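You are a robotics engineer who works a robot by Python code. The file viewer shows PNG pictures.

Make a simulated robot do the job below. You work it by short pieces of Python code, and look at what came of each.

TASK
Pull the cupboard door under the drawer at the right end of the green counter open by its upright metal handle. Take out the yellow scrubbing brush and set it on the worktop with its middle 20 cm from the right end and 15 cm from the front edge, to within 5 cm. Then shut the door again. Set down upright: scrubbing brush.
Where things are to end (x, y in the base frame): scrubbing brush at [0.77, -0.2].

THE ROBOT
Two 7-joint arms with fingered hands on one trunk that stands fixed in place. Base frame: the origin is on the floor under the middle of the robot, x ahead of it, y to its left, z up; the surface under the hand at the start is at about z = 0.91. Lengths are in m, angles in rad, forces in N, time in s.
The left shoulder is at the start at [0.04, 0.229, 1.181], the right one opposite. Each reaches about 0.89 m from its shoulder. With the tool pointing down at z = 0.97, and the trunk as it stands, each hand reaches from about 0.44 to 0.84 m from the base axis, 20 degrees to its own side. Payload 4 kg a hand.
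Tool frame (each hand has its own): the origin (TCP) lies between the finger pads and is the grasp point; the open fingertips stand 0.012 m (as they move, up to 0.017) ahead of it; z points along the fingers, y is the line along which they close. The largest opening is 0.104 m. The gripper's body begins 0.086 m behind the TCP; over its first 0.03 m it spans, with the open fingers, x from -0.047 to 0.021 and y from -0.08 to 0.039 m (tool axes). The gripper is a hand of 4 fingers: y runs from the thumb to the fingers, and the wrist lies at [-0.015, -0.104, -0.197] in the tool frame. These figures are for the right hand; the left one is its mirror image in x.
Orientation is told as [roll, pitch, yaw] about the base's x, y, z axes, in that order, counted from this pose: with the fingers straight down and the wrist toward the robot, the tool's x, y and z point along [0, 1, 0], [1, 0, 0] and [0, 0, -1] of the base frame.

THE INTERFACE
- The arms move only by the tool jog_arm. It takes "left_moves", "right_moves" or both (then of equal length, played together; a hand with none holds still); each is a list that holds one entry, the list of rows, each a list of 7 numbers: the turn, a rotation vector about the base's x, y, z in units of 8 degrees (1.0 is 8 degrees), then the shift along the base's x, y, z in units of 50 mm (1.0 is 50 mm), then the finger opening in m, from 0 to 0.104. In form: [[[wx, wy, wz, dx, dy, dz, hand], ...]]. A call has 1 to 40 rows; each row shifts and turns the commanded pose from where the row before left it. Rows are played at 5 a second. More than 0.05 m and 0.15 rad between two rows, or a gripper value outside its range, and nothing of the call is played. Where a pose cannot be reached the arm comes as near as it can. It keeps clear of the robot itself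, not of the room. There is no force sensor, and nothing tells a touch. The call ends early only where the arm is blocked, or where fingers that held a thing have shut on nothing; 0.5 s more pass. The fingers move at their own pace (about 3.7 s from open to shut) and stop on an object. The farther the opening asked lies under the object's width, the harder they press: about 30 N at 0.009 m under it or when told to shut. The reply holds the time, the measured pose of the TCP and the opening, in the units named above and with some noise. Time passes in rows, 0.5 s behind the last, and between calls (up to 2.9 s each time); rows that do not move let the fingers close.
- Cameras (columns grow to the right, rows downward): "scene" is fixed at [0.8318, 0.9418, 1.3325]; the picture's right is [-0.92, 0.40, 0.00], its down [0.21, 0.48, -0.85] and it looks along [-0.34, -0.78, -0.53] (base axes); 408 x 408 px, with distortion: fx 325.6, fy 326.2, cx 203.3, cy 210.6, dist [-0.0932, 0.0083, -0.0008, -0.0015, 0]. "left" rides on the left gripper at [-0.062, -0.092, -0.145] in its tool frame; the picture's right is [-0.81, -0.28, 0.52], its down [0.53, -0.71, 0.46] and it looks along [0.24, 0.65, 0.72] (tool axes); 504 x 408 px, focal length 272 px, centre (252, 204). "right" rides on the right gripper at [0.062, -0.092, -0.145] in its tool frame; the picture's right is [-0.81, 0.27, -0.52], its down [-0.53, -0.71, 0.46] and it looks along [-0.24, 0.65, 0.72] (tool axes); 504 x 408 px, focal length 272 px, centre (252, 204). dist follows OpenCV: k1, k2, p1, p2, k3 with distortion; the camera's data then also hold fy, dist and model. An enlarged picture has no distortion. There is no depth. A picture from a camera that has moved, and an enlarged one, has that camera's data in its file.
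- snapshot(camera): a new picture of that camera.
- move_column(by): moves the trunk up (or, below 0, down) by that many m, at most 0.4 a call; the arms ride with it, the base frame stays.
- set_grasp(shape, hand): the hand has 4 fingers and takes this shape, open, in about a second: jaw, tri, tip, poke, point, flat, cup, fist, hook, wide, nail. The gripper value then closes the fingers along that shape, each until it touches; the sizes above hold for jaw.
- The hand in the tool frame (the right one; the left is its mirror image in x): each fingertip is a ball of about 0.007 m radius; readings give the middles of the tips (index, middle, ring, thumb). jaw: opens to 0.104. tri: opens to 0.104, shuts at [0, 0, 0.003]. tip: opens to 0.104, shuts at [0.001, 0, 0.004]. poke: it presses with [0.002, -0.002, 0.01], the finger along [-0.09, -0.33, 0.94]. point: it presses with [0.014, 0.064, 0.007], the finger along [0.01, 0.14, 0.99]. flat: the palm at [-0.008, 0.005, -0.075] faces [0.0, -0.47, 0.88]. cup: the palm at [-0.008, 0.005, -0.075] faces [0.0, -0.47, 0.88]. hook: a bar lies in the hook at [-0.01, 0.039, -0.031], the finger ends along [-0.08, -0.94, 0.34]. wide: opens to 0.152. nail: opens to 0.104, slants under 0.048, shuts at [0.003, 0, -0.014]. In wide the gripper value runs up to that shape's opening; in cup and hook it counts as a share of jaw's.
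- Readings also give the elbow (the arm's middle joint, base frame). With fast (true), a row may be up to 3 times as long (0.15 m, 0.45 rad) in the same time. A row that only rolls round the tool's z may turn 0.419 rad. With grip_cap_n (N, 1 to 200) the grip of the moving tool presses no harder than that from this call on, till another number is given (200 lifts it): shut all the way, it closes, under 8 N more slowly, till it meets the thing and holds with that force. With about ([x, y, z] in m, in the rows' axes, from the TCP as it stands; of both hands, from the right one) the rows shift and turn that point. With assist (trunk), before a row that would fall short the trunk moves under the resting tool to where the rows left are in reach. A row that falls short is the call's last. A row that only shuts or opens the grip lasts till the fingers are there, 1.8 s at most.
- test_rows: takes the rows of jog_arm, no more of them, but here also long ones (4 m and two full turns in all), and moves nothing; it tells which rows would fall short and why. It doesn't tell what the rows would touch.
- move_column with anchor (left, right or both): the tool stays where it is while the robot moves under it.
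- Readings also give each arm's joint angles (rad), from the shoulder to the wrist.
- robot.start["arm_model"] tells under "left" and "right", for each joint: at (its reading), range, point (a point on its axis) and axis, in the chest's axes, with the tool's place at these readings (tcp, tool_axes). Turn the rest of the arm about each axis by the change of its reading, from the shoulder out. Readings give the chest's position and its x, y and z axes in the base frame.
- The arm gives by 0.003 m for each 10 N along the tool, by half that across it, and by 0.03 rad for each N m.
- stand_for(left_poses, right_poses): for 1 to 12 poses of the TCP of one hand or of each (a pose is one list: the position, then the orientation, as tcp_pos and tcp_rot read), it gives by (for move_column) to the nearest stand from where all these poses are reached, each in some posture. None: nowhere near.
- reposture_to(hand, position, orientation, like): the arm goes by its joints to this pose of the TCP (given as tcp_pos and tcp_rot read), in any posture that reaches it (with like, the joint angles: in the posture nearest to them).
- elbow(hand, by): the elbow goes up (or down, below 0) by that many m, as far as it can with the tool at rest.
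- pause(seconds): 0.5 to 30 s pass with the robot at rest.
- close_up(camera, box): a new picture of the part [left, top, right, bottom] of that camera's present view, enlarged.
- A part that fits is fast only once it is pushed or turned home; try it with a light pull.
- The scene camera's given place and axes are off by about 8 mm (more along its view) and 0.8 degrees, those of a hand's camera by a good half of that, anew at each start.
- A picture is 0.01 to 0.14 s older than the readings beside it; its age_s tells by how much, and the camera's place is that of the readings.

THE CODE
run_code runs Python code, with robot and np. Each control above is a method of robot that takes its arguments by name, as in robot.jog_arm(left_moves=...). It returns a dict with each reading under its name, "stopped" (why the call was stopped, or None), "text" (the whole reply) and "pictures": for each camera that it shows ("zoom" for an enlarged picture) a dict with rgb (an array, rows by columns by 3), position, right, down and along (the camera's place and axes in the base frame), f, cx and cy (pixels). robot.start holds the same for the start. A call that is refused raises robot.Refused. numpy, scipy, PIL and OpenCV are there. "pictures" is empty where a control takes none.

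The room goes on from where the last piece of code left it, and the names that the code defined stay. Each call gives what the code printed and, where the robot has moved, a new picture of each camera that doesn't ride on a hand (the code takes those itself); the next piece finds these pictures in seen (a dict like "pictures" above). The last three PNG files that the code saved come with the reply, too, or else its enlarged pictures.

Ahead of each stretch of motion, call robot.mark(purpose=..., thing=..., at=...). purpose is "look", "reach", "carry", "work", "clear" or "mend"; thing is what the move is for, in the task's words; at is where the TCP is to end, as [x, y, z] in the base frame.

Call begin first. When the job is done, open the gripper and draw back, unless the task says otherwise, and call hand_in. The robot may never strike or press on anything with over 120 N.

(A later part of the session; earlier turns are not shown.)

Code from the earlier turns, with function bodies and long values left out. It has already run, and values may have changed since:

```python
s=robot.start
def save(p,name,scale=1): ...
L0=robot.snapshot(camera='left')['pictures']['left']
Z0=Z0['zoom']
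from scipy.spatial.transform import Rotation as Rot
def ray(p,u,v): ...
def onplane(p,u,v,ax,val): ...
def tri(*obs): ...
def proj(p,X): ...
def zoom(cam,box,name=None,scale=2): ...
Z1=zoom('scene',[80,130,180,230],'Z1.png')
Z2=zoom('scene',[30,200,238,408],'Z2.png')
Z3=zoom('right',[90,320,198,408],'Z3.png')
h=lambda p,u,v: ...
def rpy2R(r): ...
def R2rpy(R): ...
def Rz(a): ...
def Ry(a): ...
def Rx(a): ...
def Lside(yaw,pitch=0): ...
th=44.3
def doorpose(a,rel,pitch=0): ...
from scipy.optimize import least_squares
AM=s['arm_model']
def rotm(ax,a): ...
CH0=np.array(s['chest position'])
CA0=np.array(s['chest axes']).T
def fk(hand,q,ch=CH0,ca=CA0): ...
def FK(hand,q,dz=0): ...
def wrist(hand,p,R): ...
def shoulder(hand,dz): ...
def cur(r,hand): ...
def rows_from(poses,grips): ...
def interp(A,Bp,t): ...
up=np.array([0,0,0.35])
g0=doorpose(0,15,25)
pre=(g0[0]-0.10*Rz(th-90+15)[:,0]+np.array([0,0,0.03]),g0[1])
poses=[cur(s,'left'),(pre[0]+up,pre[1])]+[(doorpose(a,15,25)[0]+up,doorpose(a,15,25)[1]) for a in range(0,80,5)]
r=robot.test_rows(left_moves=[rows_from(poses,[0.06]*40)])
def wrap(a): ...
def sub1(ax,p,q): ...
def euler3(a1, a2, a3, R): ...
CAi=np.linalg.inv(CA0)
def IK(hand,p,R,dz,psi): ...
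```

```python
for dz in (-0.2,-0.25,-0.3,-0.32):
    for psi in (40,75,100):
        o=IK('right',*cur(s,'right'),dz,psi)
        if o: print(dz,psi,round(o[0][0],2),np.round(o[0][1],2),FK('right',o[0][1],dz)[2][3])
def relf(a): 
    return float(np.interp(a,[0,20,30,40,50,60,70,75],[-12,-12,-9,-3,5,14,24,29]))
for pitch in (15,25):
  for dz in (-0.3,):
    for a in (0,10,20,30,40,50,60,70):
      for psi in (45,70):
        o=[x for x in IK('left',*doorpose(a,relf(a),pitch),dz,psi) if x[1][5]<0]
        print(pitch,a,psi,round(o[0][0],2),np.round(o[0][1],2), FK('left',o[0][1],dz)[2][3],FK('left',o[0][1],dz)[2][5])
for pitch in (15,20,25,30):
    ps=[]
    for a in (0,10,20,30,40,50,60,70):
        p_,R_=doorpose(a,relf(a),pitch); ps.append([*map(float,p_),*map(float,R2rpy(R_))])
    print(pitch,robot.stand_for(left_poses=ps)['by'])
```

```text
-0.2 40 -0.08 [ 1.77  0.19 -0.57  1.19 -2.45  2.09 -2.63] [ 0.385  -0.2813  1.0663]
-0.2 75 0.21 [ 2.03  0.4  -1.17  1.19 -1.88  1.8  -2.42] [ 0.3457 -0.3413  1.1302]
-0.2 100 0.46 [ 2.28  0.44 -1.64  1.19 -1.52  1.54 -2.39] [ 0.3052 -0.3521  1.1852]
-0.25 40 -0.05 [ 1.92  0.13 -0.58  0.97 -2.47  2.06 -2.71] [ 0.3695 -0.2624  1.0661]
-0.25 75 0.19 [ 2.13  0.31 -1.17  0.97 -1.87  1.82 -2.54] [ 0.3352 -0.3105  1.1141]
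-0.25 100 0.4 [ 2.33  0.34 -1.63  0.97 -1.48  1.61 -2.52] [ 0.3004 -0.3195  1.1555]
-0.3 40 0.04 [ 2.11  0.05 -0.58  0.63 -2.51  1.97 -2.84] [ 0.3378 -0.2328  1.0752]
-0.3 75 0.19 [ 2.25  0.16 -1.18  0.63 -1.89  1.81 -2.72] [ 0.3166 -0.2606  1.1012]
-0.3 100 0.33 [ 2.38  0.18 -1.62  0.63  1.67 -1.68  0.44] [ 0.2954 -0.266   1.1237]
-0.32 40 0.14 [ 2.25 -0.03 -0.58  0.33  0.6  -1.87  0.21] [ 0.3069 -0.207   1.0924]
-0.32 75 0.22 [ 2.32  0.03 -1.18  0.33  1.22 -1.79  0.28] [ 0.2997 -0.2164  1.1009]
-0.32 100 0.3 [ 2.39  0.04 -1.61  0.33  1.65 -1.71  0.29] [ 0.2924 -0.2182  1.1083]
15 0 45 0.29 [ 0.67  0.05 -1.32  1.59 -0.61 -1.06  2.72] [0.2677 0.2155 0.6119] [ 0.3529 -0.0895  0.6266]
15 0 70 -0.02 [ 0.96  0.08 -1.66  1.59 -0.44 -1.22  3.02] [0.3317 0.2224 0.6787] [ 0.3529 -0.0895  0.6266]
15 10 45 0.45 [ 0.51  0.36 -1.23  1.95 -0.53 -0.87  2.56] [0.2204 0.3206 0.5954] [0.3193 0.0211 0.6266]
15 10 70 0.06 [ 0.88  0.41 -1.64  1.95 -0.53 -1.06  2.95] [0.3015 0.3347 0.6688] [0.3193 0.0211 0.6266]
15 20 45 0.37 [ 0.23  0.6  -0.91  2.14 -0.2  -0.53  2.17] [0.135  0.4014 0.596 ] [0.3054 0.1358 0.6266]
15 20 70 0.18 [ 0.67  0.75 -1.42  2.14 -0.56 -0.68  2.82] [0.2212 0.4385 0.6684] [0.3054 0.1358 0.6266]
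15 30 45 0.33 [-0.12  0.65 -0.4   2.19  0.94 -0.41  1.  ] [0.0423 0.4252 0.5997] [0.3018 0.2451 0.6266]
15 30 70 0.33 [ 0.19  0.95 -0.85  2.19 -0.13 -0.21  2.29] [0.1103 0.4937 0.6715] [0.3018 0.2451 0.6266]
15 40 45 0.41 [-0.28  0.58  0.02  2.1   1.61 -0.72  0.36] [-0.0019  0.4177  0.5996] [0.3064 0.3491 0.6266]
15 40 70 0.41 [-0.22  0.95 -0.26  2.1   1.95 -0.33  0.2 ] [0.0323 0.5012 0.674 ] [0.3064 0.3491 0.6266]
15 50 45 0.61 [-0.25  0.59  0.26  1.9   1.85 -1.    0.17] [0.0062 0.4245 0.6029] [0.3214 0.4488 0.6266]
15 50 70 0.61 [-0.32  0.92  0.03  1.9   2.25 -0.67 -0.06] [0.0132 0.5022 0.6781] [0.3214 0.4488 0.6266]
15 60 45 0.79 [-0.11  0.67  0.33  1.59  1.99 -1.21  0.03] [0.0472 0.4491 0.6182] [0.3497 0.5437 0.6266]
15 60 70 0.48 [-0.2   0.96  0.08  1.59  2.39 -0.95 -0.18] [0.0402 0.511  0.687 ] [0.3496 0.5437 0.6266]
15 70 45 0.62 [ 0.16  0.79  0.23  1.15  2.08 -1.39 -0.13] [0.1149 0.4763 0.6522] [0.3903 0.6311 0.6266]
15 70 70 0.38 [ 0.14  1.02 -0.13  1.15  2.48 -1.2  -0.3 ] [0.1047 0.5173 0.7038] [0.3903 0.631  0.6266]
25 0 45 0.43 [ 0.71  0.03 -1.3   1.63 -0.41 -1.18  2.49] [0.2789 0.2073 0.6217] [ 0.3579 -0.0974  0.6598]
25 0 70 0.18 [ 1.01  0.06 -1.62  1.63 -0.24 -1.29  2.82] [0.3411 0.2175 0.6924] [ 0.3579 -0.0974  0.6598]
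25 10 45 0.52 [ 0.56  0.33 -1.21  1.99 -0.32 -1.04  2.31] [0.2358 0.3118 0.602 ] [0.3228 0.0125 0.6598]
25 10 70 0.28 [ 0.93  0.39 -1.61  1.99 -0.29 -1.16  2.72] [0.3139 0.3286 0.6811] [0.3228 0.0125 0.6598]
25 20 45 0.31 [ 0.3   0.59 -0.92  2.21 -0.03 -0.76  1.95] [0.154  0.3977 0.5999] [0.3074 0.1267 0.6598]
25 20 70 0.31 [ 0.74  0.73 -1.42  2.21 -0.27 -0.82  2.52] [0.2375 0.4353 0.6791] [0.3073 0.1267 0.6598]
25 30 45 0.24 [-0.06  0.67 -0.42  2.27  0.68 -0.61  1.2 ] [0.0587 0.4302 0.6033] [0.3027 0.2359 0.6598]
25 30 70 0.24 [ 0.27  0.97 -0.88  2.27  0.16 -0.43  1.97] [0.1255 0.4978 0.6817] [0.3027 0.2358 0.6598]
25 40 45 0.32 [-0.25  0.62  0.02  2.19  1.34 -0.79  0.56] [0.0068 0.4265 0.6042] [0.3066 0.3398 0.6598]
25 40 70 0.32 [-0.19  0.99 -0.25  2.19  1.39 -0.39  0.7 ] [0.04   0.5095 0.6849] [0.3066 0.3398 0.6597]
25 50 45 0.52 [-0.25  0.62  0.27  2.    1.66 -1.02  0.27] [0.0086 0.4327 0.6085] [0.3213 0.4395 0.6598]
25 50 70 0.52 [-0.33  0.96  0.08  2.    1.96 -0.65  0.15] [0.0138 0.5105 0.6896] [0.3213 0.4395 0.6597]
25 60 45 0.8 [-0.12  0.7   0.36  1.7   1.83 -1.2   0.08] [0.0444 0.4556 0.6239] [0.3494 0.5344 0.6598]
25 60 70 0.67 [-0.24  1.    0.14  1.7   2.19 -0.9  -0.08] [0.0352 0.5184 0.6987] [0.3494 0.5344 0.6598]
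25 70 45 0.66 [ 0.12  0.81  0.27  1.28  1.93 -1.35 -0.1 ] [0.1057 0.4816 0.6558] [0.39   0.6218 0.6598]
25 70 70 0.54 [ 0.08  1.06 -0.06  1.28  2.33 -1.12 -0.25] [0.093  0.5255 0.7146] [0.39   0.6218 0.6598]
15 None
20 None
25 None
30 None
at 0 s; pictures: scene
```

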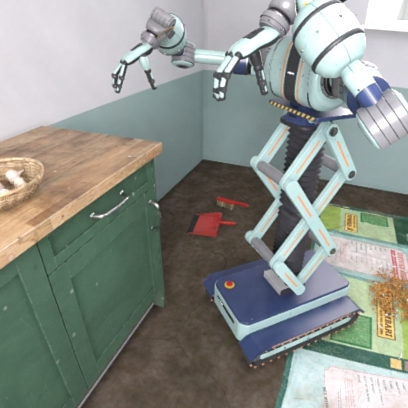

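```python
def P6(pose): return [*map(float,pose[0]),*map(float,R2rpy(pose[1]))]
for pitch in (15,25,35):
  for a in (0,10,20,30,40,50,60,65,70):
    print(pitch,a,[robot.stand_for(left_poses=[P6(doorpose(a,relf(a)+d,pitch))])['by'] for d in (-10,0,10,20)])
```

```text
15 0 [-0.3, None, None, None]
15 10 [-0.1, None, None, None]
15 20 [-0.2, -0.1, None, None]
15 30 [-0.2, -0.1, -0.1, -0.1]
15 40 [-0.2, -0.2, -0.1, -0.1]
15 50 [-0.2, -0.2, -0.2, -0.1]
15 60 [-0.3, -0.3, -0.3, -0.2]
15 65 [-0.3, -0.3, -0.3, -0.3]
15 70 [-0.3, -0.3, -0.3, -0.3]
25 0 [-0.3, -0.3, -0.3, -0.3]
25 10 [None, None, None, None]
25 20 [-0.1, -0.3, None, None]
25 30 [-0.1, -0.1, -0.1, -0.1]
25 40 [-0.1, -0.1, -0.1, -0.1]
25 50 [-0.2, -0.2, -0.1, -0.1]
25 60 [-0.3, -0.3, -0.2, -0.2]
25 65 [-0.3, -0.3, -0.3, -0.2]
25 70 [-0.3, -0.3, -0.3, -0.3]
35 0 [-0.3, -0.3, -0.3, -0.3]
35 10 [-0.3, -0.3, -0.3, -0.3]
35 20 [-0.1, -0.3, -0.3, None]
35 30 [-0.1, -0.1, -0.1, -0.1]
35 40 [-0.1, -0.1, -0.1, -0.1]
35 50 [-0.2, -0.1, -0.1, -0.1]
35 60 [-0.3, -0.2, -0.2, -0.1]
35 65 [-0.3, -0.3, -0.2, -0.2]
35 70 [-0.3, -0.3, -0.3, -0.2]
at 0 s; pictures: scene
```

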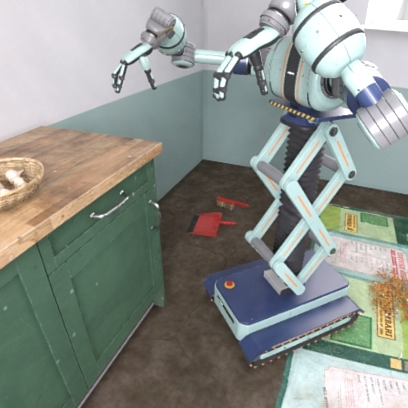

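```python
force=P6(doorpose(70,24,25))
B=np.array([0.545,-0.198,0.60])
rels=(-35,-25,-15,-5,5,15)
print(rels)
for pitch in (20,30,35,40):
  for a in (0,5,10,15,20,30,40):
    print(pitch,a,[robot.stand_for(left_poses=[P6(doorpose(a,d,pitch)),force])['by'] for d in rels], wrist('left',*doorpose(a,-15,pitch)))
```

```text
(-35, -25, -15, -5, 5, 15)
20 0 [-0.3, -0.3, None, None, None, -0.3] [ 0.3612 -0.083   0.6533]
20 5 [-0.3, None, None, None, None, None] [ 0.3425 -0.0292  0.6533]
20 10 [-0.3, None, None, None, None, None] [0.3286 0.026  0.6533]
20 15 [-0.3, -0.3, None, None, None, None] [0.3195 0.0823 0.6533]
20 20 [-0.3, -0.3, -0.3, None, None, None] [0.3154 0.1391 0.6533]
20 30 [-0.3, -0.3, -0.3, -0.3, -0.3, -0.3] [0.322  0.2527 0.6533]
20 40 [-0.3, -0.3, -0.3, -0.3, -0.3, -0.3] [0.3483 0.3634 0.6533]
30 0 [-0.3, -0.3, -0.3, -0.3, -0.3, -0.3] [ 0.3671 -0.0936  0.6855]
30 5 [-0.3, -0.3, -0.3, -0.3, -0.3, -0.3] [ 0.3475 -0.0402  0.6855]
30 10 [-0.3, -0.3, -0.3, None, None, -0.3] [0.3326 0.0146 0.6855]
30 15 [-0.3, -0.3, -0.3, None, None, None] [0.3225 0.0705 0.6855]
30 20 [-0.3, -0.3, -0.3, -0.3, None, None] [0.3173 0.1271 0.6855]
30 30 [-0.3, -0.3, -0.3, -0.3, -0.3, -0.3] [0.3219 0.2406 0.6855]
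30 40 [-0.3, -0.3, -0.3, -0.3, -0.3, -0.3] [0.346  0.3515 0.6855]
35 0 [-0.3, -0.3, -0.3, -0.3, -0.3, -0.3] [ 0.3711 -0.1007  0.7007]
35 5 [-0.3, -0.3, -0.3, -0.3, -0.3, -0.3] [ 0.3508 -0.0477  0.7007]
35 10 [-0.3, -0.3, -0.3, -0.3, -0.3, -0.3] [0.3353 0.0069 0.7007]
35 15 [-0.3, -0.3, -0.3, -0.3, -0.3, -0.3] [0.3245 0.0626 0.7007]
35 20 [-0.3, -0.3, -0.3, -0.3, None, None] [0.3186 0.1191 0.7007]
35 30 [-0.3, -0.3, -0.3, -0.3, -0.3, -0.3] [0.3218 0.2324 0.7007]
35 40 [-0.3, -0.3, -0.3, -0.3, -0.3, -0.3] [0.3445 0.3435 0.7007]
40 0 [-0.3, -0.3, -0.3, -0.3, -0.3, -0.3] [ 0.3757 -0.1089  0.7151]
40 5 [-0.3, -0.3, -0.3, -0.3, -0.3, -0.3] [ 0.3547 -0.0562  0.7151]
40 10 [-0.3, -0.3, -0.3, -0.3, -0.3, -0.3] [ 0.3384 -0.002   0.7151]
40 15 [-0.3, -0.3, -0.3, -0.3, -0.3, -0.3] [0.3268 0.0535 0.7151]
40 20 [-0.3, -0.3, -0.3, -0.3, -0.3, -0.3] [0.3202 0.1098 0.7151]
40 30 [-0.3, -0.3, -0.3, -0.3, -0.3, -0.3] [0.3216 0.223  0.7151]
40 40 [-0.3, -0.3, -0.3, -0.3, -0.3, -0.3] [0.3427 0.3343 0.7151]
at 0 s; pictures: scene
```

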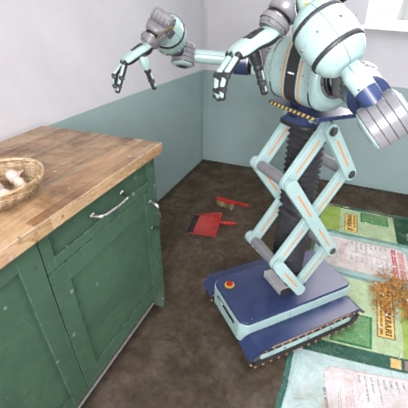

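```python
LA=zoom('left',[300,80,504,245],'LA.png')
SA=zoom('scene',[20,180,140,300],'SA.png')
RA=zoom('right',[60,90,312,294],'RA.png')
```

```text
at 0 s; pictures: LA.png, SA.png, RA.png
```

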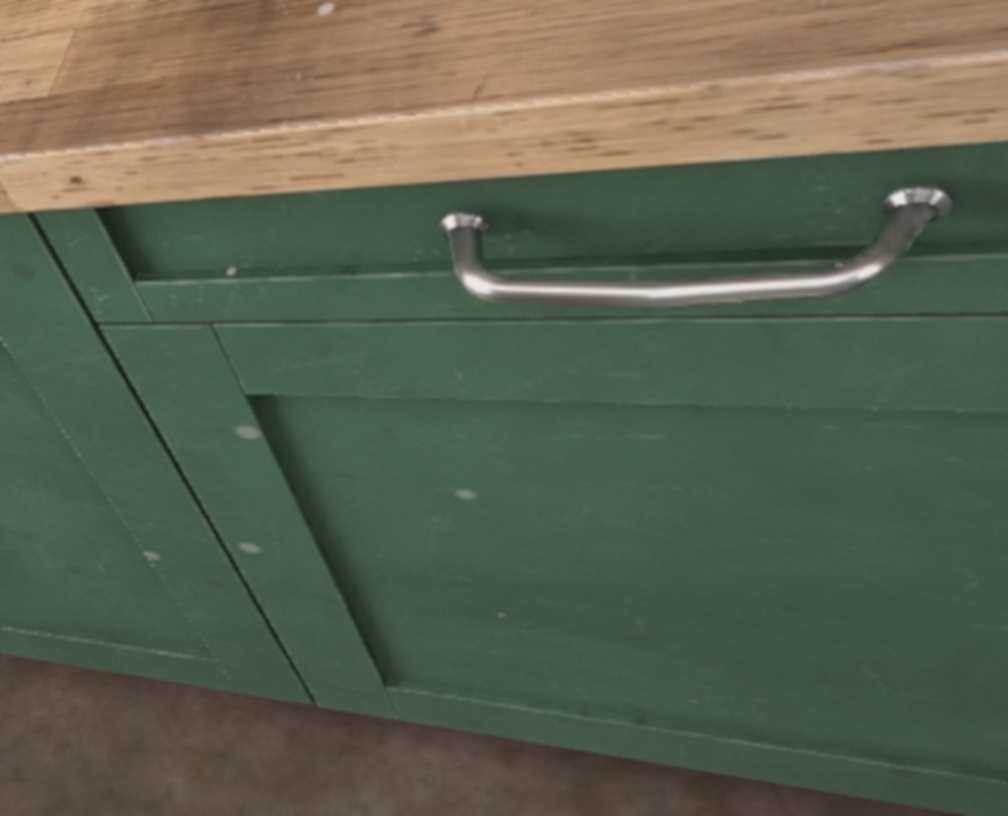

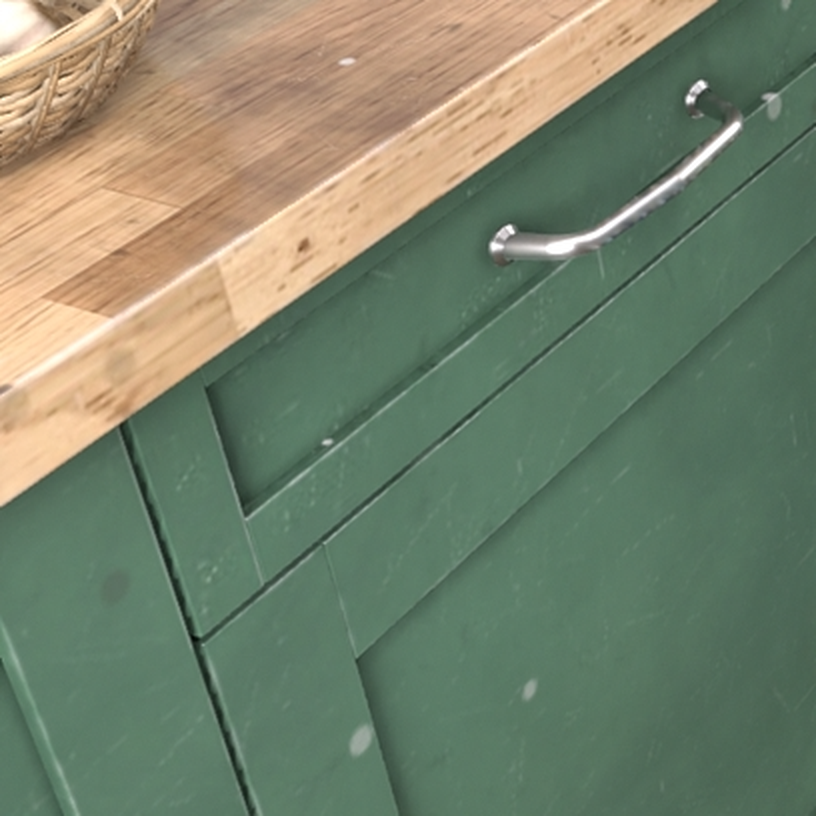

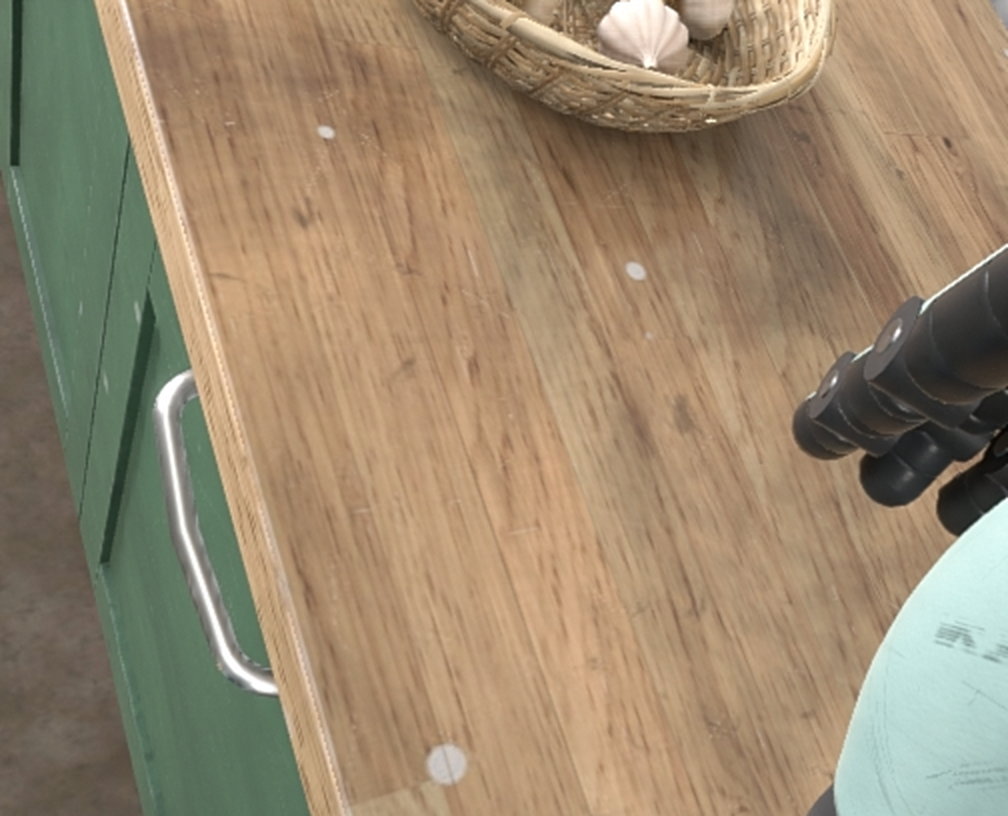

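```python
robot.mark(purpose='reach',thing='cupboard door handle',at=[0.467,0.28,0.887])
r=robot.move_column(by=-0.3,anchor='right')
print(r['text']); r1=r
L1=robot.snapshot(camera='left')['pictures']['left'];save(L1,'L1.png',2)
```

```text
time: 5.0
left_tcp_pos: [0.4666, 0.2796, 0.8867]
left_tcp_rot: [0.008, 0.002, 0.002]
left_gripper_width: 0.1036
left_shape: jaw
left_fingertips: [[-0.0057, 0.0585, 0.0029], [0.0114, 0.0581, 0.0042], [0.0279, 0.0601, 0.0004], [0.0, -0.0586, 0.0013]]
left_joint angles: [1.386, 0.979, -0.611, 2.124, 1.288, -1.962, 0.871]
left_elbow: [0.2483, 0.5039, 0.8677]
right_tcp_pos: [0.6144, -0.1446, 1.1331]
right_tcp_rot: [-0.001, 0.003, -0.001]
right_gripper_width: 0.1037
right_shape: jaw
right_fingertips: [[0.006, 0.0585, 0.0033], [-0.0098, 0.0595, 0.0034], [-0.0281, 0.0592, -0.0001], [0.0003, -0.0596, 0.0022]]
right_joint angles: [2.224, 0.164, -1.107, 0.651, -1.957, 1.841, -2.71]
right_elbow: [0.3018, -0.2564, 1.1004]
trunk travel left (down, up): [-0.087, 0.42]
chest position: [0.0136, -0.0034, 0.8837]
chest axes: [[0.9999, 0.0002, -0.0143], [-0.0002, 1.0, 0.0043], [0.0143, -0.0043, 0.9999]]
at 5 s; pictures: scene, L1.png
```

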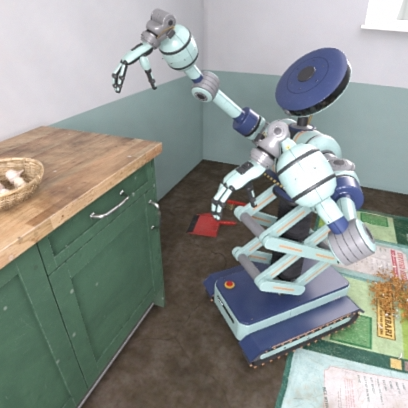

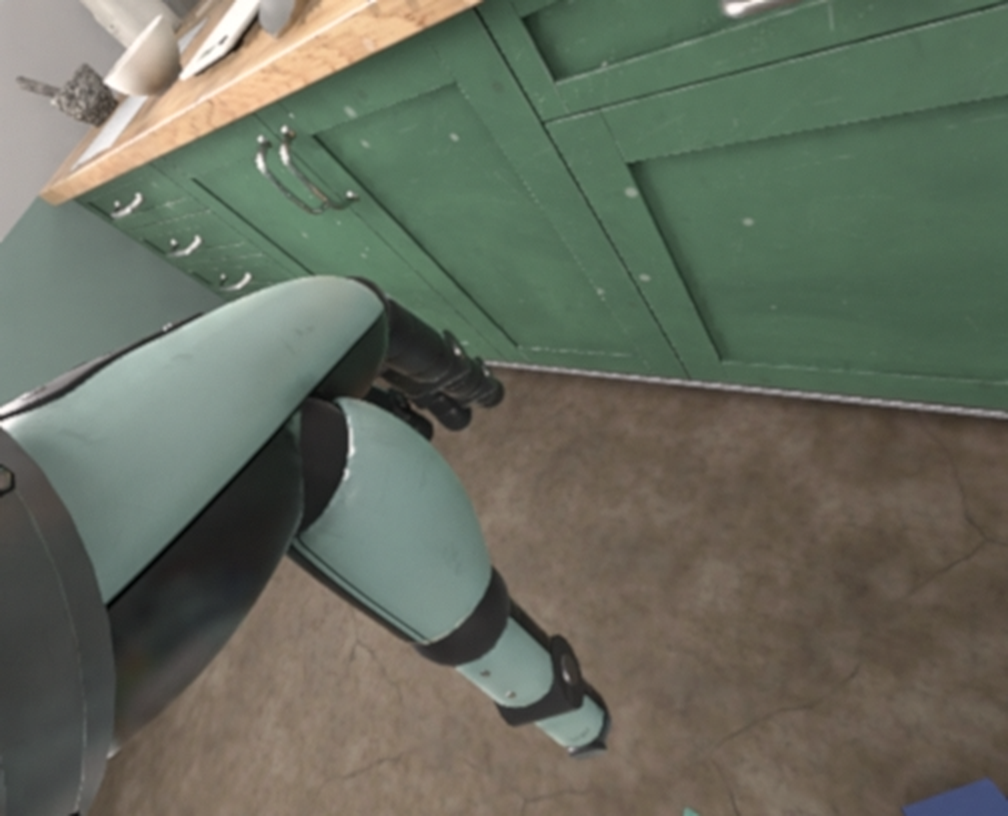

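```python
LB=zoom('left',[252,0,504,204],'LB.png')
def relf(a): return float(np.interp(a,[0,20,30,40,50,60,70,75],[-15,-15,-12,-6,2,11,20,26]))
PITCH=35
g0=doorpose(0,relf(0),PITCH)
pre=(g0[0]-0.08*g0[1][:,2],g0[1])
A=cur(r1,'left')
print(np.degrees(Rot.from_matrix(pre[1]@A[1].T).as_rotvec()))
for t in np.linspace(0,1,6):
  for psi in (50,80):
    o=[x for x in IK('left',*interp(A,pre,t),-0.3,psi) if x[1][5]<0]
    print(round(t,1),psi,round(o[0][0],2),np.round(o[0][1],2),FK('left',o[0][1],-0.3)[2][5])
poses=[A,pre]+[doorpose(a,relf(a),PITCH) for a in range(0,75,5)]
print(robot.test_rows(left_moves=[rows_from(poses,[0.06]*40)])['text'])
```

```text
[-54.1626 -14.3269  26.9068]
0.0 50 -0.03 [ 1.33  0.92 -0.52  2.12  1.24 -2.04  0.85] [0.3626 0.2928 1.0842]
0.0 80 0.39 [ 2.06  1.17 -1.46  2.12  1.49 -1.58  0.94] [0.3626 0.2928 1.0842]
0.2 50 0.02 [ 1.17  0.76 -0.52  2.25  1.08 -1.99  1.16] [0.3597 0.2348 1.0256]
0.2 80 0.26 [ 1.75  1.06 -1.25  2.25  1.31 -1.53  1.34] [0.3597 0.2348 1.0255]
0.4 50 0.1 [ 1.04  0.6  -0.63  2.33  0.81 -1.91  1.41] [0.3552 0.1732 0.9616]
0.4 80 0.18 [ 1.54  0.88 -1.23  2.33  1.03 -1.51  1.72] [0.3552 0.1731 0.9616]
0.6 50 0.19 [ 0.92  0.45 -0.82  2.32  0.49 -1.79  1.65] [0.3498 0.1067 0.8932]
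0.6 80 0.19 [ 1.4   0.68 -1.34  2.32  0.69 -1.51  2.06] [0.3497 0.1067 0.8932]
0.8 50 0.31 [ 0.85  0.32 -1.05  2.2   0.17 -1.62  1.92] [0.344  0.0347 0.8212]
0.8 80 0.31 [ 1.31  0.45 -1.5   2.2   0.37 -1.49  2.38] [0.344  0.0346 0.8212]
1.0 50 0.54 [ 0.81  0.17 -1.25  1.97 -0.12 -1.46  2.24] [ 0.3386 -0.0436  0.7468]
1.0 80 0.3 [ 1.23  0.22 -1.65  1.97  0.1  -1.46  2.7 ] [ 0.3386 -0.0436  0.7468]
every row is in reach
left fingertips at the last pose, as now bent (base frame): [[0.545, 0.423, 0.602], [0.547, 0.431, 0.587], [0.549, 0.444, 0.575], [0.429, 0.438, 0.597]]
at 5 s; pictures: scene, LB.png
```

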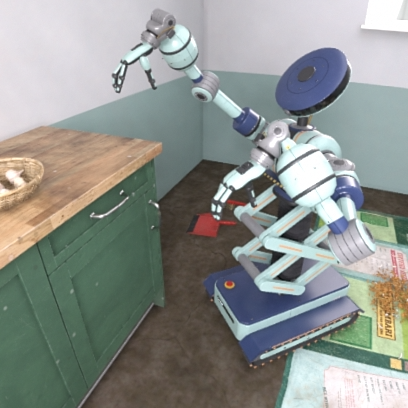

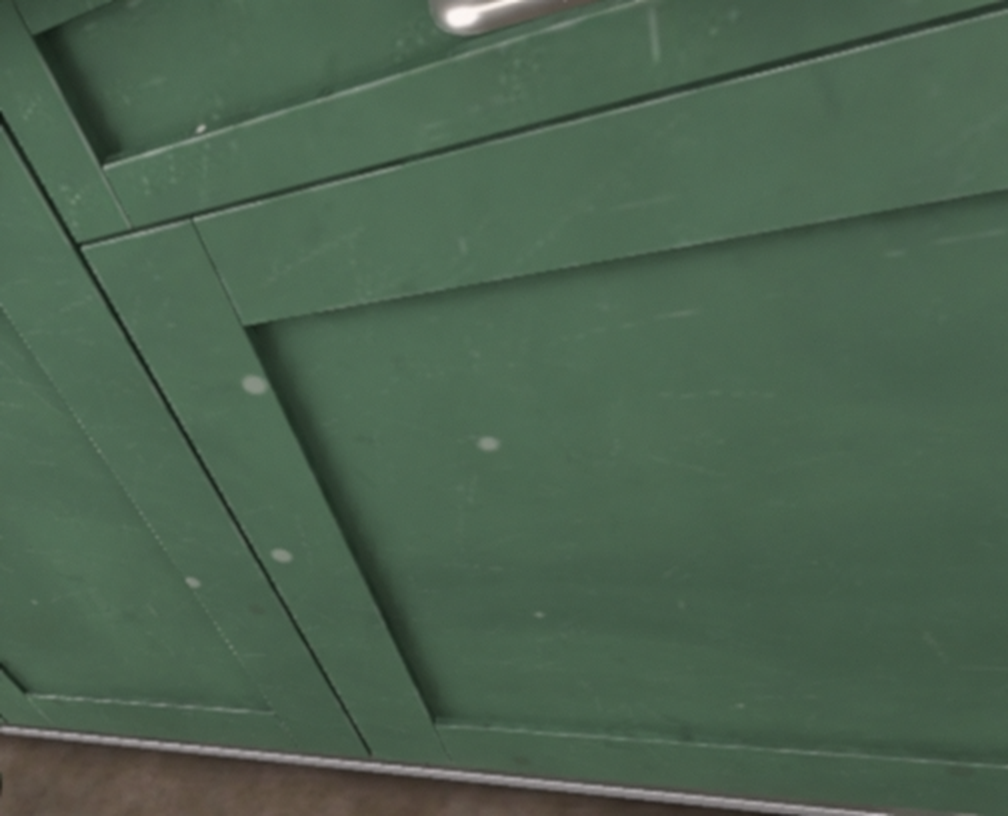

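```python
def ease(n,k=0.25):
    # trapezoid speed profile, n steps
    t=(np.arange(n)+0.5)/n
    v=np.minimum(1,np.minimum(t,1-t)/k)
    return np.cumsum(v)/v.sum()
def line(A,Bp,n): return [interp(A,Bp,t) for t in ease(n)]
def check(rows):
    a=np.array(rows);return np.linalg.norm(a[:,3:6],axis=1).max()*0.05,np.linalg.norm(a[:,:3],axis=1).max()*np.radians(8)
def show(r,hands=('left','right')):
    print('t',r['time'],'stopped',r['stopped'])
    for k in hands: print(k,r[k+'_tcp_pos'],r[k+'_tcp_rot'],r[k+'_gripper_width'],r[k+'_joint angles'],r[k+'_elbow'],'\n   ',r[k+'_fingertips'])
    print(r['chest position'])
poses=[A]+line(A,pre,15)
rows=rows_from(poses,[0.05]*15);print(check(rows))
robot.mark(purpose='reach',thing='cupboard door handle',at=[float(x) for x in g0[0]])
r=robot.jog_arm(left_moves=[rows]);show(r);r2=r
print(pre[0],R2rpy(pre[1]))
cmdL=pre
L2=robot.snapshot(camera='left')['pictures']['left'];save(L2,'L2.png',2)
```

```text
(np.float64(0.0432018966830059), np.float64(0.09627963442352346))
t 9.0 stopped None
left [0.5122, -0.1393, 0.6438] [-0.953, 0.0, 0.512] 0.0498 [0.871, 0.192, -1.312, 1.979, -0.086, -1.471, 2.314] [0.3068, 0.2665, 0.6644] 
    [[-0.0056, 0.0321, 0.0036], [0.0104, 0.0322, 0.0039], [0.0273, 0.0324, 0.0004], [-0.0003, -0.0323, 0.0026]]
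right [0.6147, -0.1446, 1.1326] [-0.001, 0.001, -0.001] 0.1037 [2.225, 0.159, -1.107, 0.642, -1.957, 1.84, -2.716] [0.3037, -0.2586, 1.1031] 
    [[0.006, 0.0585, 0.0033], [-0.0098, 0.0595, 0.0034], [-0.0281, 0.0592, -0.0001], [0.0003, -0.0596, 0.0022]]
[0.0117, -0.0036, 0.8822]
[ 0.5129 -0.1409  0.6459] [-0.9599  0.      0.5114]
at 9 s; pictures: scene, L2.png
```

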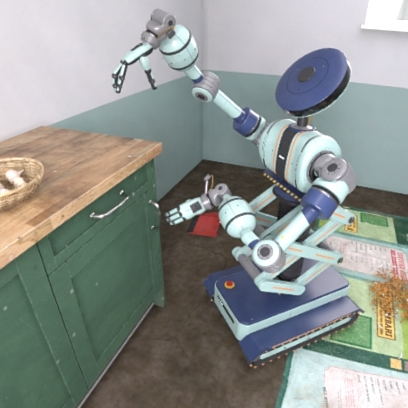

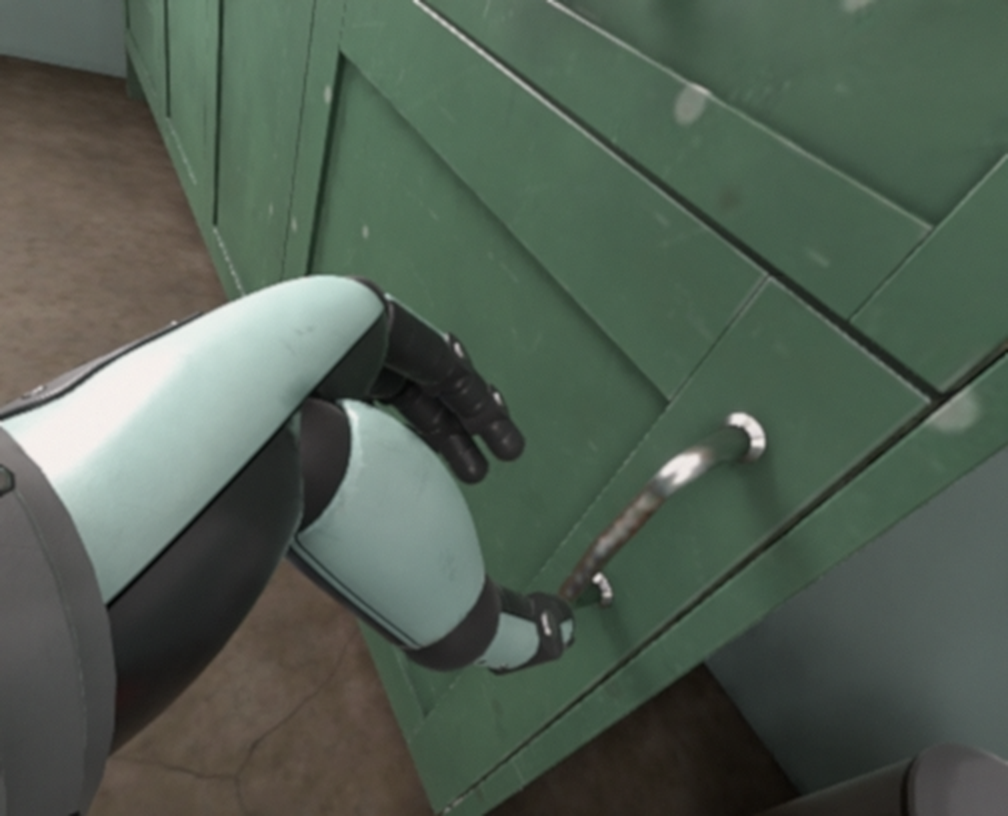

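```python
LC=zoom('left',[230,180,428,340],'LC.png')
SB=zoom('scene',[135,175,205,245],'SB.png')
SC=zoom('scene',[100,30,170,100],'SC.png')
```

```text
at 9 s; pictures: LC.png, SB.png, SC.png
```

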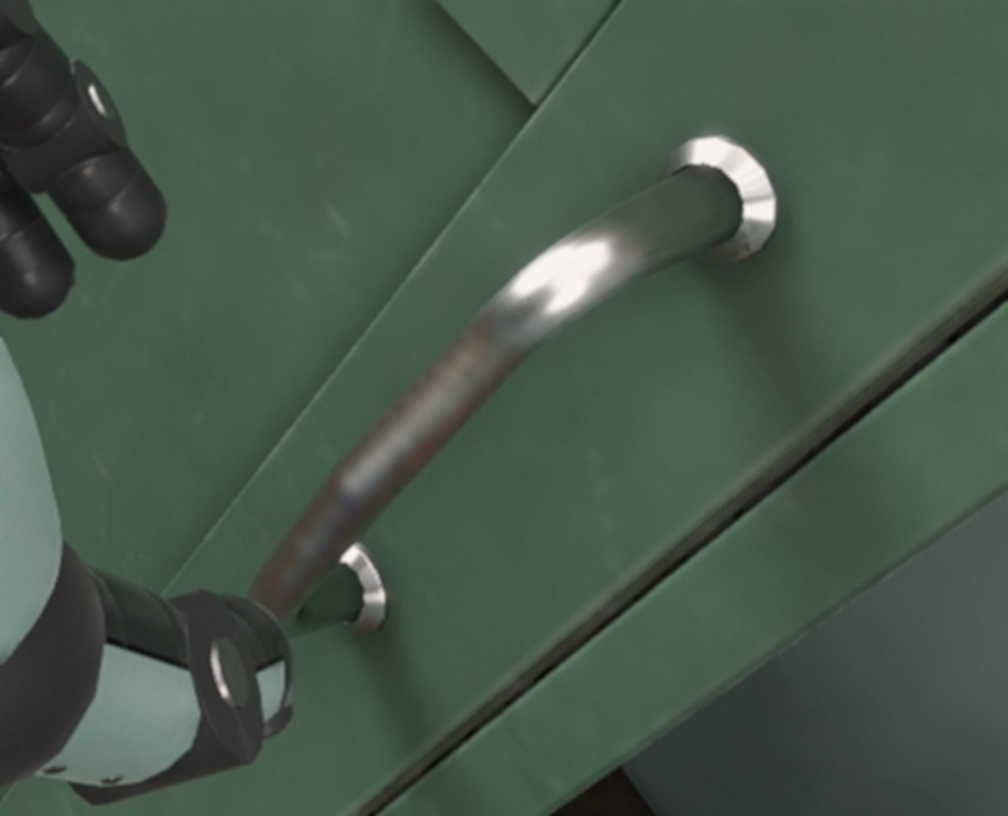

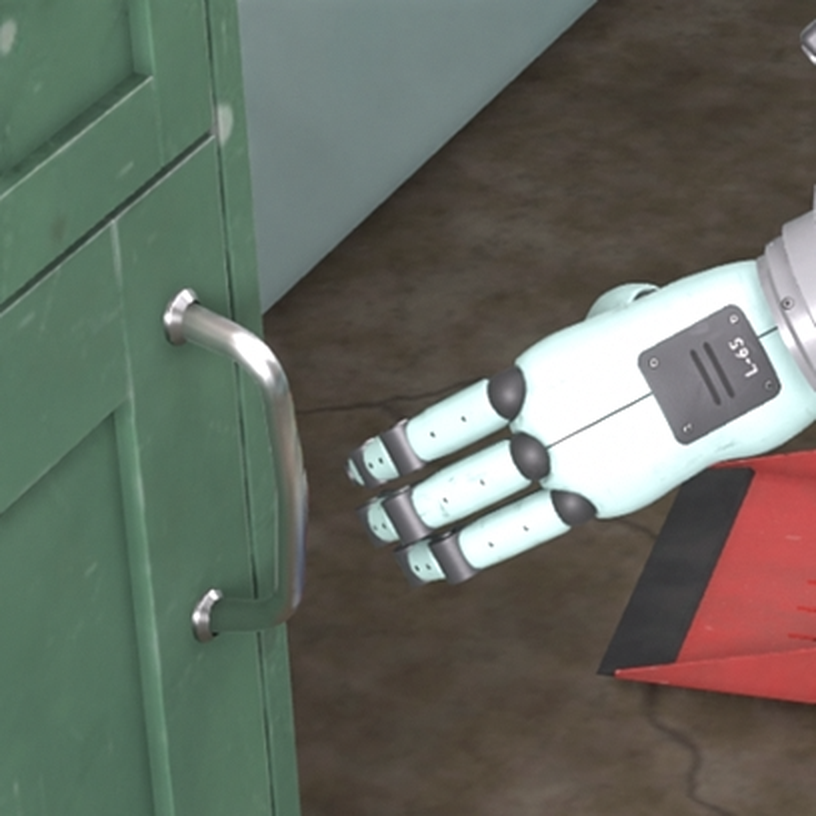

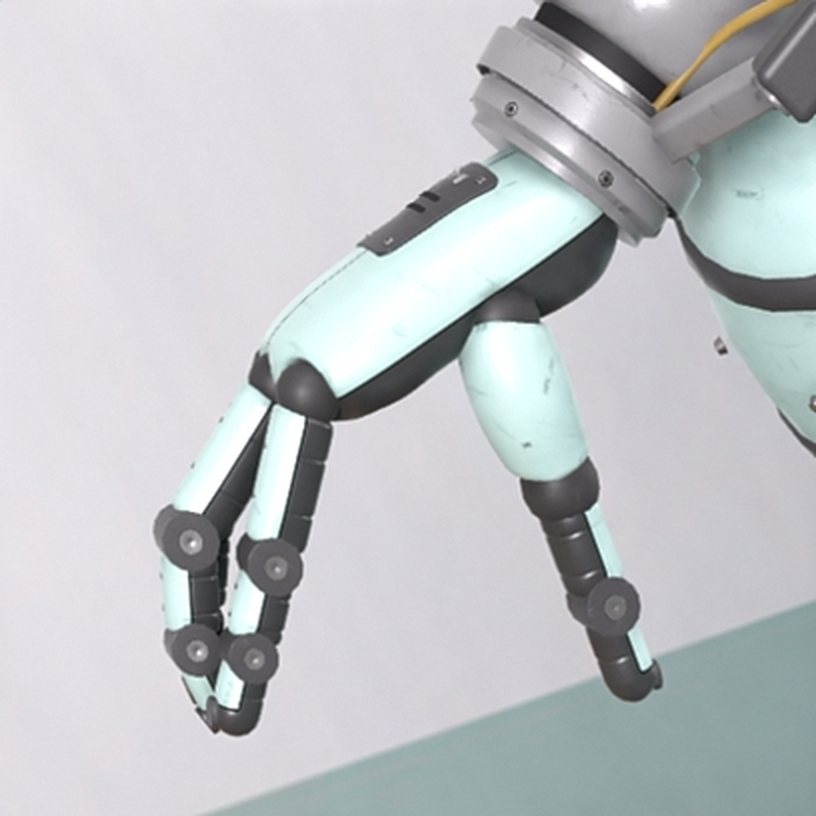

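```python
for nm in ('S0','Z0','Z1','Z2','Z4','Z5','SA','SB','SC'): globals()[nm]['cam']='scene'
for nm in ('L0','L1','L2','LA','LB','LC'): globals()[nm]['cam']='left'
for nm in ('R0','RA','Z3'): globals()[nm]['cam']='right'
def tipw(r,hand,i):
    p_,R_=cur(r,hand);return p_+R_@np.array(r[hand+'_fingertips'][i])
OBS={
'topfoot':[h(Z1,577,589),h(Z3,584,477),h(LC,719,199),h(SB,179,317)],
'lowfoot':[h(Z1,595,794),h(Z3,445,478),h(LC,355,587),h(SB,206,615)],
'spot1':[h(Z1,408,221),h(RA,446,764)],
'spot2':[h(SA,347,62),h(RA,326,132),h(LA,326,9)],
'spot3':[(Z0,118,124),h(RA,635,271),h(L0,837,61)],
'dlf':[h(Z1,106,700),h(LA,464,223),h(SA,502,245)],
'drf':[h(Z1,346,518),h(LA,918,202),h(SA,696,99)],
'dtl':[h(SA,199,642),h(LA,98,324),h(LB,80,245)],
'dbl':[h(Z2,239,722),h(LA,315,705),h(LB,372,754)],
'ptl':[h(SA,357,657),h(LA,245,394),h(LB,243,325),h(L2,341,50)],
'pbl':[h(Z2,276,615),h(LA,386,686),h(LB,434,722),h(RA,101,563)],
'sA':[h(SA,361,740),h(LA,247,432),h(LB,254,384),h(L2,328,94),h(RA,137,311)],
'sB':[h(Z2,192,509),h(LA,249,548),h(LB,281,555),h(L2,294,225),h(RA,105,381)],
'sC':[h(SA,530,689),h(LA,465,494),h(LB,488,443),h(L2,365,232)],
'sD':[h(SA,327,441),h(LA,231,271),h(LB,200,129)],
'dtr':[h(SB,214,132),h(L2,939,399)],
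'ptr':[h(SB,127,398),h(LC,535,107)],
'dpr':[h(SB,152,76),h(L2,932,230)],
'sE':[h(SB,224,122),h(L2,953,410)],
'jt':[h(SB,112,221),h(L2,769,277)],
'barmid':[h(LC,357,490),h(SB,292,497)],
}
KNOWN=[(tipw(r2,'right',3),h(SC,630,677),0.0015),(tipw(r2,'right',0),h(SC,238,714),0.0015),
(tipw(r2,'left',0),h(LC,122,216),0.001),(tipw(r2,'left',1),h(LC,30,277),0.001),
(tipw(s,'right',0),h(RA,826,427),0.001),(tipw(s,'right',1),h(RA,891,475),0.001),
(tipw(r2,'left',0),h(SB,368,470),0.003),(tipw(r2,'left',2),h(SB,415,562),0.003)]
CI={'scene':0,'left':1,'right':2}
def corr(p,x):
    c=x[6*CI[p['cam']]:][:6]
    M=np.array([p['right'],p['down'],p['along']]).T
    M2=M@Rot.from_rotvec(c[:3]).as_matrix()
    q=dict(p);q['position']=p['position']+M@c[3:];q['right'],q['down'],q['along']=M2.T
    return q
def BA(OBS,KNOWN,loose=('barmid',)):
    names=list(OBS)
    x0=np.r_[np.zeros(18),np.concatenate([tri(*OBS[n])[0] for n in names])]
    def err(p,u,v,X,x):
        q=corr(p,x);z=(X-q['position'])@q['along']
        return (proj(q,X)-[u,v])/p['f']*z,z
    def res(x):
        o=[]
        for i,n in enumerate(names):
            for p,u,v in OBS[n]:
                e,z=err(p,u,v,x[18+3*i:21+3*i],x);o+=list(e/(0.0005+0.0015*z)/(5 if n in loose else 1))
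        for X,(p,u,v),sg in KNOWN:
            e,z=err(p,u,v,X,x);o+=list(e/sg)
        o+=list(x[:3]/0.01)+list(x[3:6]/0.008)
        for k in (6,12): o+=list(x[k:k+3]/0.006)+list(x[k+3:k+6]/0.004)
        return np.array(o)
    sol=least_squares(res,x0,loss='soft_l1')
    print('cost',sol.cost,len(sol.fun),np.abs(sol.fun).max());print(sol.x[:18].reshape(3,6))
    cov=np.linalg.inv(sol.jac.T@sol.jac);sd=np.sqrt(np.diag(cov))
    return sol.x[:18],{n:sol.x[18+3*i:21+3*i] for i,n in enumerate(names)},{n:sd[18+3*i:21+3*i] for i,n in enumerate(names)}
CAL,PT,SD=BA(OBS,KNOWN)
e_=PT['dtl']-PT['dtr'];th_=np.degrees(np.arctan2(e_[1],e_[0]));print('th',th_,np.linalg.norm(e_))
for n in PT: print(n,PT[n],SD[n],Rz(-th_)@(PT[n]-PT['dtr']))
```

```text
cost 10.069062394525254 164 1.6196329287052345
[[ 0.007  -0.0077 -0.013  -0.0095 -0.0034  0.0018]
 [-0.0019 -0.0087  0.0008 -0.0024 -0.0053  0.0031]
 [-0.0004 -0.0031  0.0013 -0.0011 -0.0057  0.0065]]
th 44.772694729419214 0.5847510081711502
topfoot [ 0.5834 -0.2197  0.6662] [0.0018 0.0013 0.0017] [ 0.0351  0.0012 -0.0574]
lowfoot [ 0.5833 -0.2198  0.5381] [0.0019 0.0015 0.0025] [ 0.035   0.0013 -0.1855]
spot1 [ 0.661  -0.1366  0.9099] [0.0016 0.0014 0.0025] [0.1487 0.0056 0.1863]
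spot2 [0.8712 0.0308 0.9094] [0.0021 0.0013 0.0019] [ 0.4158 -0.0236  0.1858]
spot3 [ 0.9067 -0.1088  0.9094] [0.0023 0.0014 0.002 ] [ 0.3427 -0.1477  0.1858]
dlf [0.8239 0.0166 0.7947] [0.0019 0.0019 0.0022] [ 0.3723 -0.0003  0.0711]
drf [ 0.7097 -0.0965  0.7946] [0.0017 0.002  0.0022] [ 0.2115 -0.0003  0.071 ]
dtl [0.9745 0.1665 0.7215] [0.0026 0.0015 0.0021] [ 0.5847 -0.     -0.0022]
dbl [0.9736 0.1678 0.1542] [0.0035 0.0024 0.0051] [ 0.585   0.0015 -0.5695]
ptl [0.9237 0.1169 0.6512] [0.0022 0.0013 0.0018] [ 0.5138  0.0005 -0.0725]
pbl [0.9222 0.1156 0.2223] [0.0029 0.0019 0.0041] [ 0.5118  0.0007 -0.5013]
sA [0.93   0.125  0.6099] [0.0021 0.0013 0.0019] [ 0.5239  0.0019 -0.1137]
sB [0.9593 0.1546 0.4507] [0.0024 0.0015 0.0025] [ 0.5656  0.0023 -0.2729]
sC [0.8542 0.0387 0.5365] [0.0023 0.0012 0.0021] [ 0.4093 -0.006  -0.1871]
sD [0.9131 0.099  0.7607] [0.0024 0.0014 0.002 ] [ 0.4936 -0.0047  0.037 ]
dtr [ 0.5593 -0.2453  0.7236] [0.0026 0.0023 0.0016] [0. 0. 0.]
ptr [ 0.6097 -0.1955  0.6521] [0.0026 0.0015 0.002 ] [ 0.0708 -0.     -0.0715]
dpr [ 0.5856 -0.2187  0.7608] [0.0025 0.0017 0.0014] [0.0374 0.0004 0.0372]
sE [ 0.5548 -0.2479  0.724 ] [0.0026 0.0024 0.0016] [-0.005   0.0014  0.0004]
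jt [ 0.6086 -0.1957  0.7212] [0.0026 0.0014 0.0015] [ 0.0699  0.0005 -0.0024]
barmid [ 0.5544 -0.1905  0.6   ] [0.0096 0.0066 0.0112] [ 0.0351  0.0424 -0.1236]
at 9 s; pictures: none, as the robot has not moved
```

```python
th=44.75
eu=Rz(th)[:,0];en=Rz(th)[:,1]   # along the front to the left; outward normal
H=np.array([0.9745,0.1665,0])-0.003*eu-0.003*en
B=np.array([0.5544,-0.1905,0.606])
DG=0.007
def grip(a):
    p_,R_=doorpose(a,relf(a),PITCH);return p_+DG*R_[:,2],R_
g0=grip(0)
print(robot.test_rows(left_moves=[rows_from([cmdL]+[grip(a) for a in range(0,75,5)],[0.05]*40)])['text'])
poses=[cmdL]+line(cmdL,g0,6)
rows=rows_from(poses,[0.05,0.05,0.045,0.04,0.035,0.035]);print(check(rows))
robot.mark(purpose='reach',thing='cupboard door handle',at=[float(x) for x in g0[0]])
r=robot.jog_arm(left_moves=[rows]);show(r,['left']);r3=r
print(g0[0],R2rpy(g0[1]));cmdL=g0
L3=robot.snapshot(camera='left')['pictures']['left'];save(L3,'L3.png',2)
SD1=zoom('scene',[135,175,205,245],'SD.png')
```

```text
every row is in reach
left fingertips at the last pose, as now bent (base frame): [[0.529, 0.422, 0.603], [0.529, 0.432, 0.589], [0.532, 0.444, 0.578], [0.464, 0.432, 0.599]]
(np.float64(0.017767999036512553), np.float64(0.0016829960644231306))
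t 10.6 stopped None
left [0.5565, -0.193, 0.6012] [-0.96, -0.004, 0.521] 0.036 [0.873, 0.038, -1.347, 1.642, -0.145, -1.288, 2.368] [0.3083, 0.2117, 0.6635] 
    [[-0.0061, 0.0247, 0.0039], [0.011, 0.0255, 0.0039], [0.0268, 0.0262, 0.0006], [0.0002, -0.025, 0.0032]]
[0.0117, -0.0036, 0.8827]
[ 0.5572 -0.1955  0.602 ] [-0.9599  0.      0.5192]
at 11 s; pictures: scene, L3.png, SD.png
```

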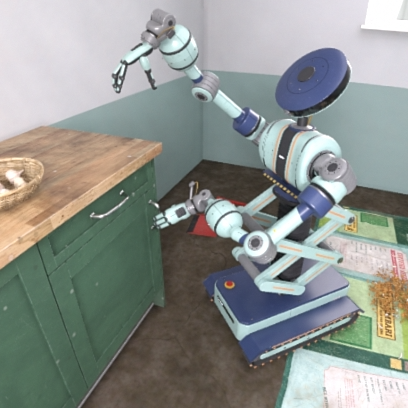

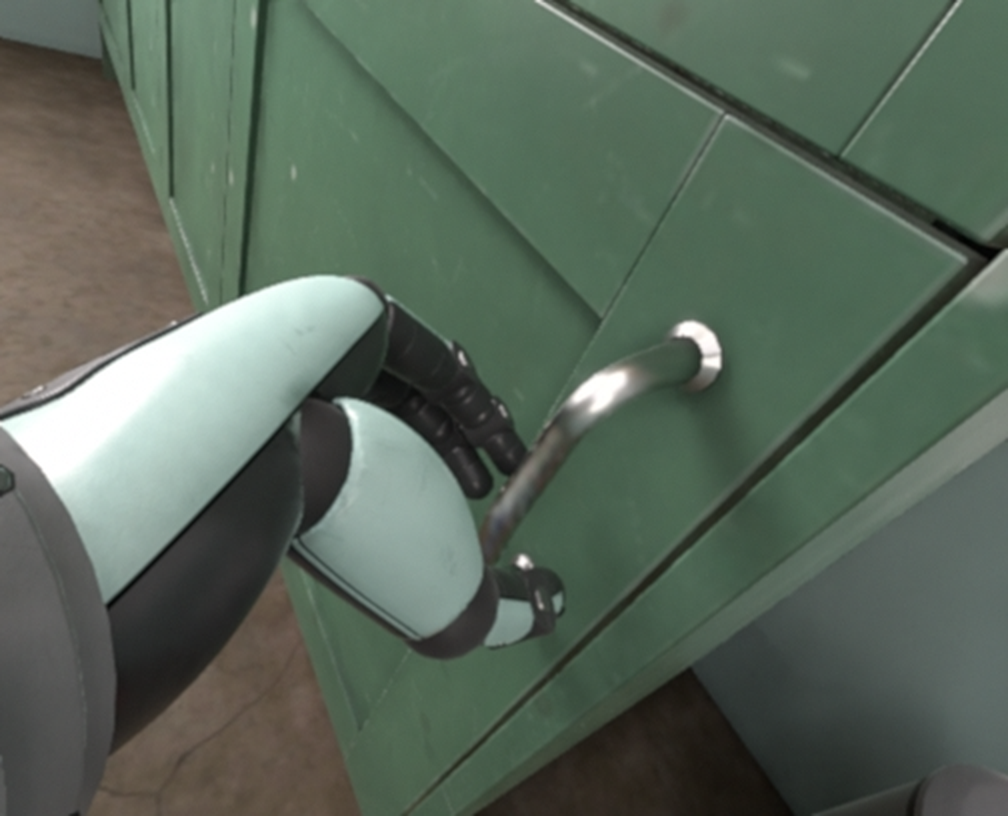

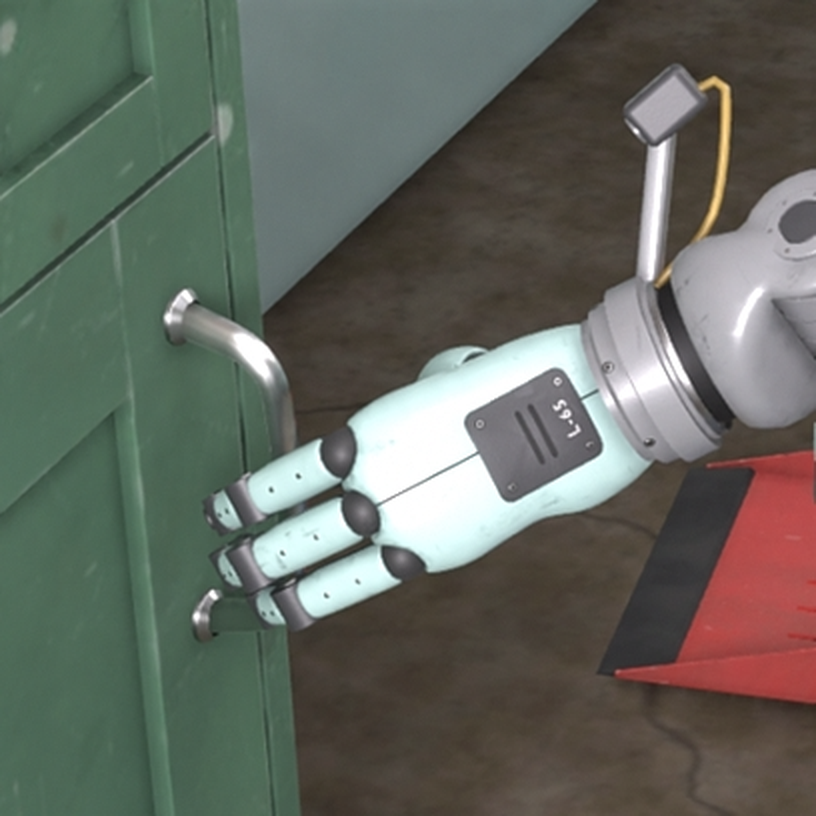

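```python
L3['cam']='left'
for n in ('topfoot','lowfoot','barmid','dtr','ptr'): print(n,2*proj(corr(L3,CAL),PT[n]))
r=robot.jog_arm(left_moves=[[[0,0,0,0,0,0,0.0]]]);show(r,['left']);r4=r
def snap(cam,name,scale=2):
    p=robot.snapshot(camera=cam)['pictures'][cam];p['cam']=cam
    if name: save(p,name,scale)
    return p
def zoom(cam,box,name=None,scale=2):
    z=robot.close_up(camera=cam,box=box)['pictures']['zoom'];z['cam']=cam
    if name: save(z,name,scale)
    return z
L4=zoom('left',[180,150,378,310],'L4.png')
```

```text
topfoot [694.8177 361.4859]
lowfoot [526.8163 580.0761]
barmid [503.352  523.1434]
dtr [984.4749 261.0537]
ptr [604.2423 323.5781]
t 13.6 stopped None
left [0.5551, -0.1943, 0.5999] [-0.954, -0.006, 0.521] 0.0025 [0.876, 0.035, -1.349, 1.637, -0.141, -1.295, 2.361] [0.3124, 0.2098, 0.6645] 
    [[-0.0045, 0.0049, 0.0042], [0.0116, 0.0114, 0.003], [0.0282, 0.0032, 0.0006], [-0.0008, -0.0071, 0.0021]]
[0.0119, -0.0037, 0.8827]
at 14 s; pictures: scene, L4.png
```

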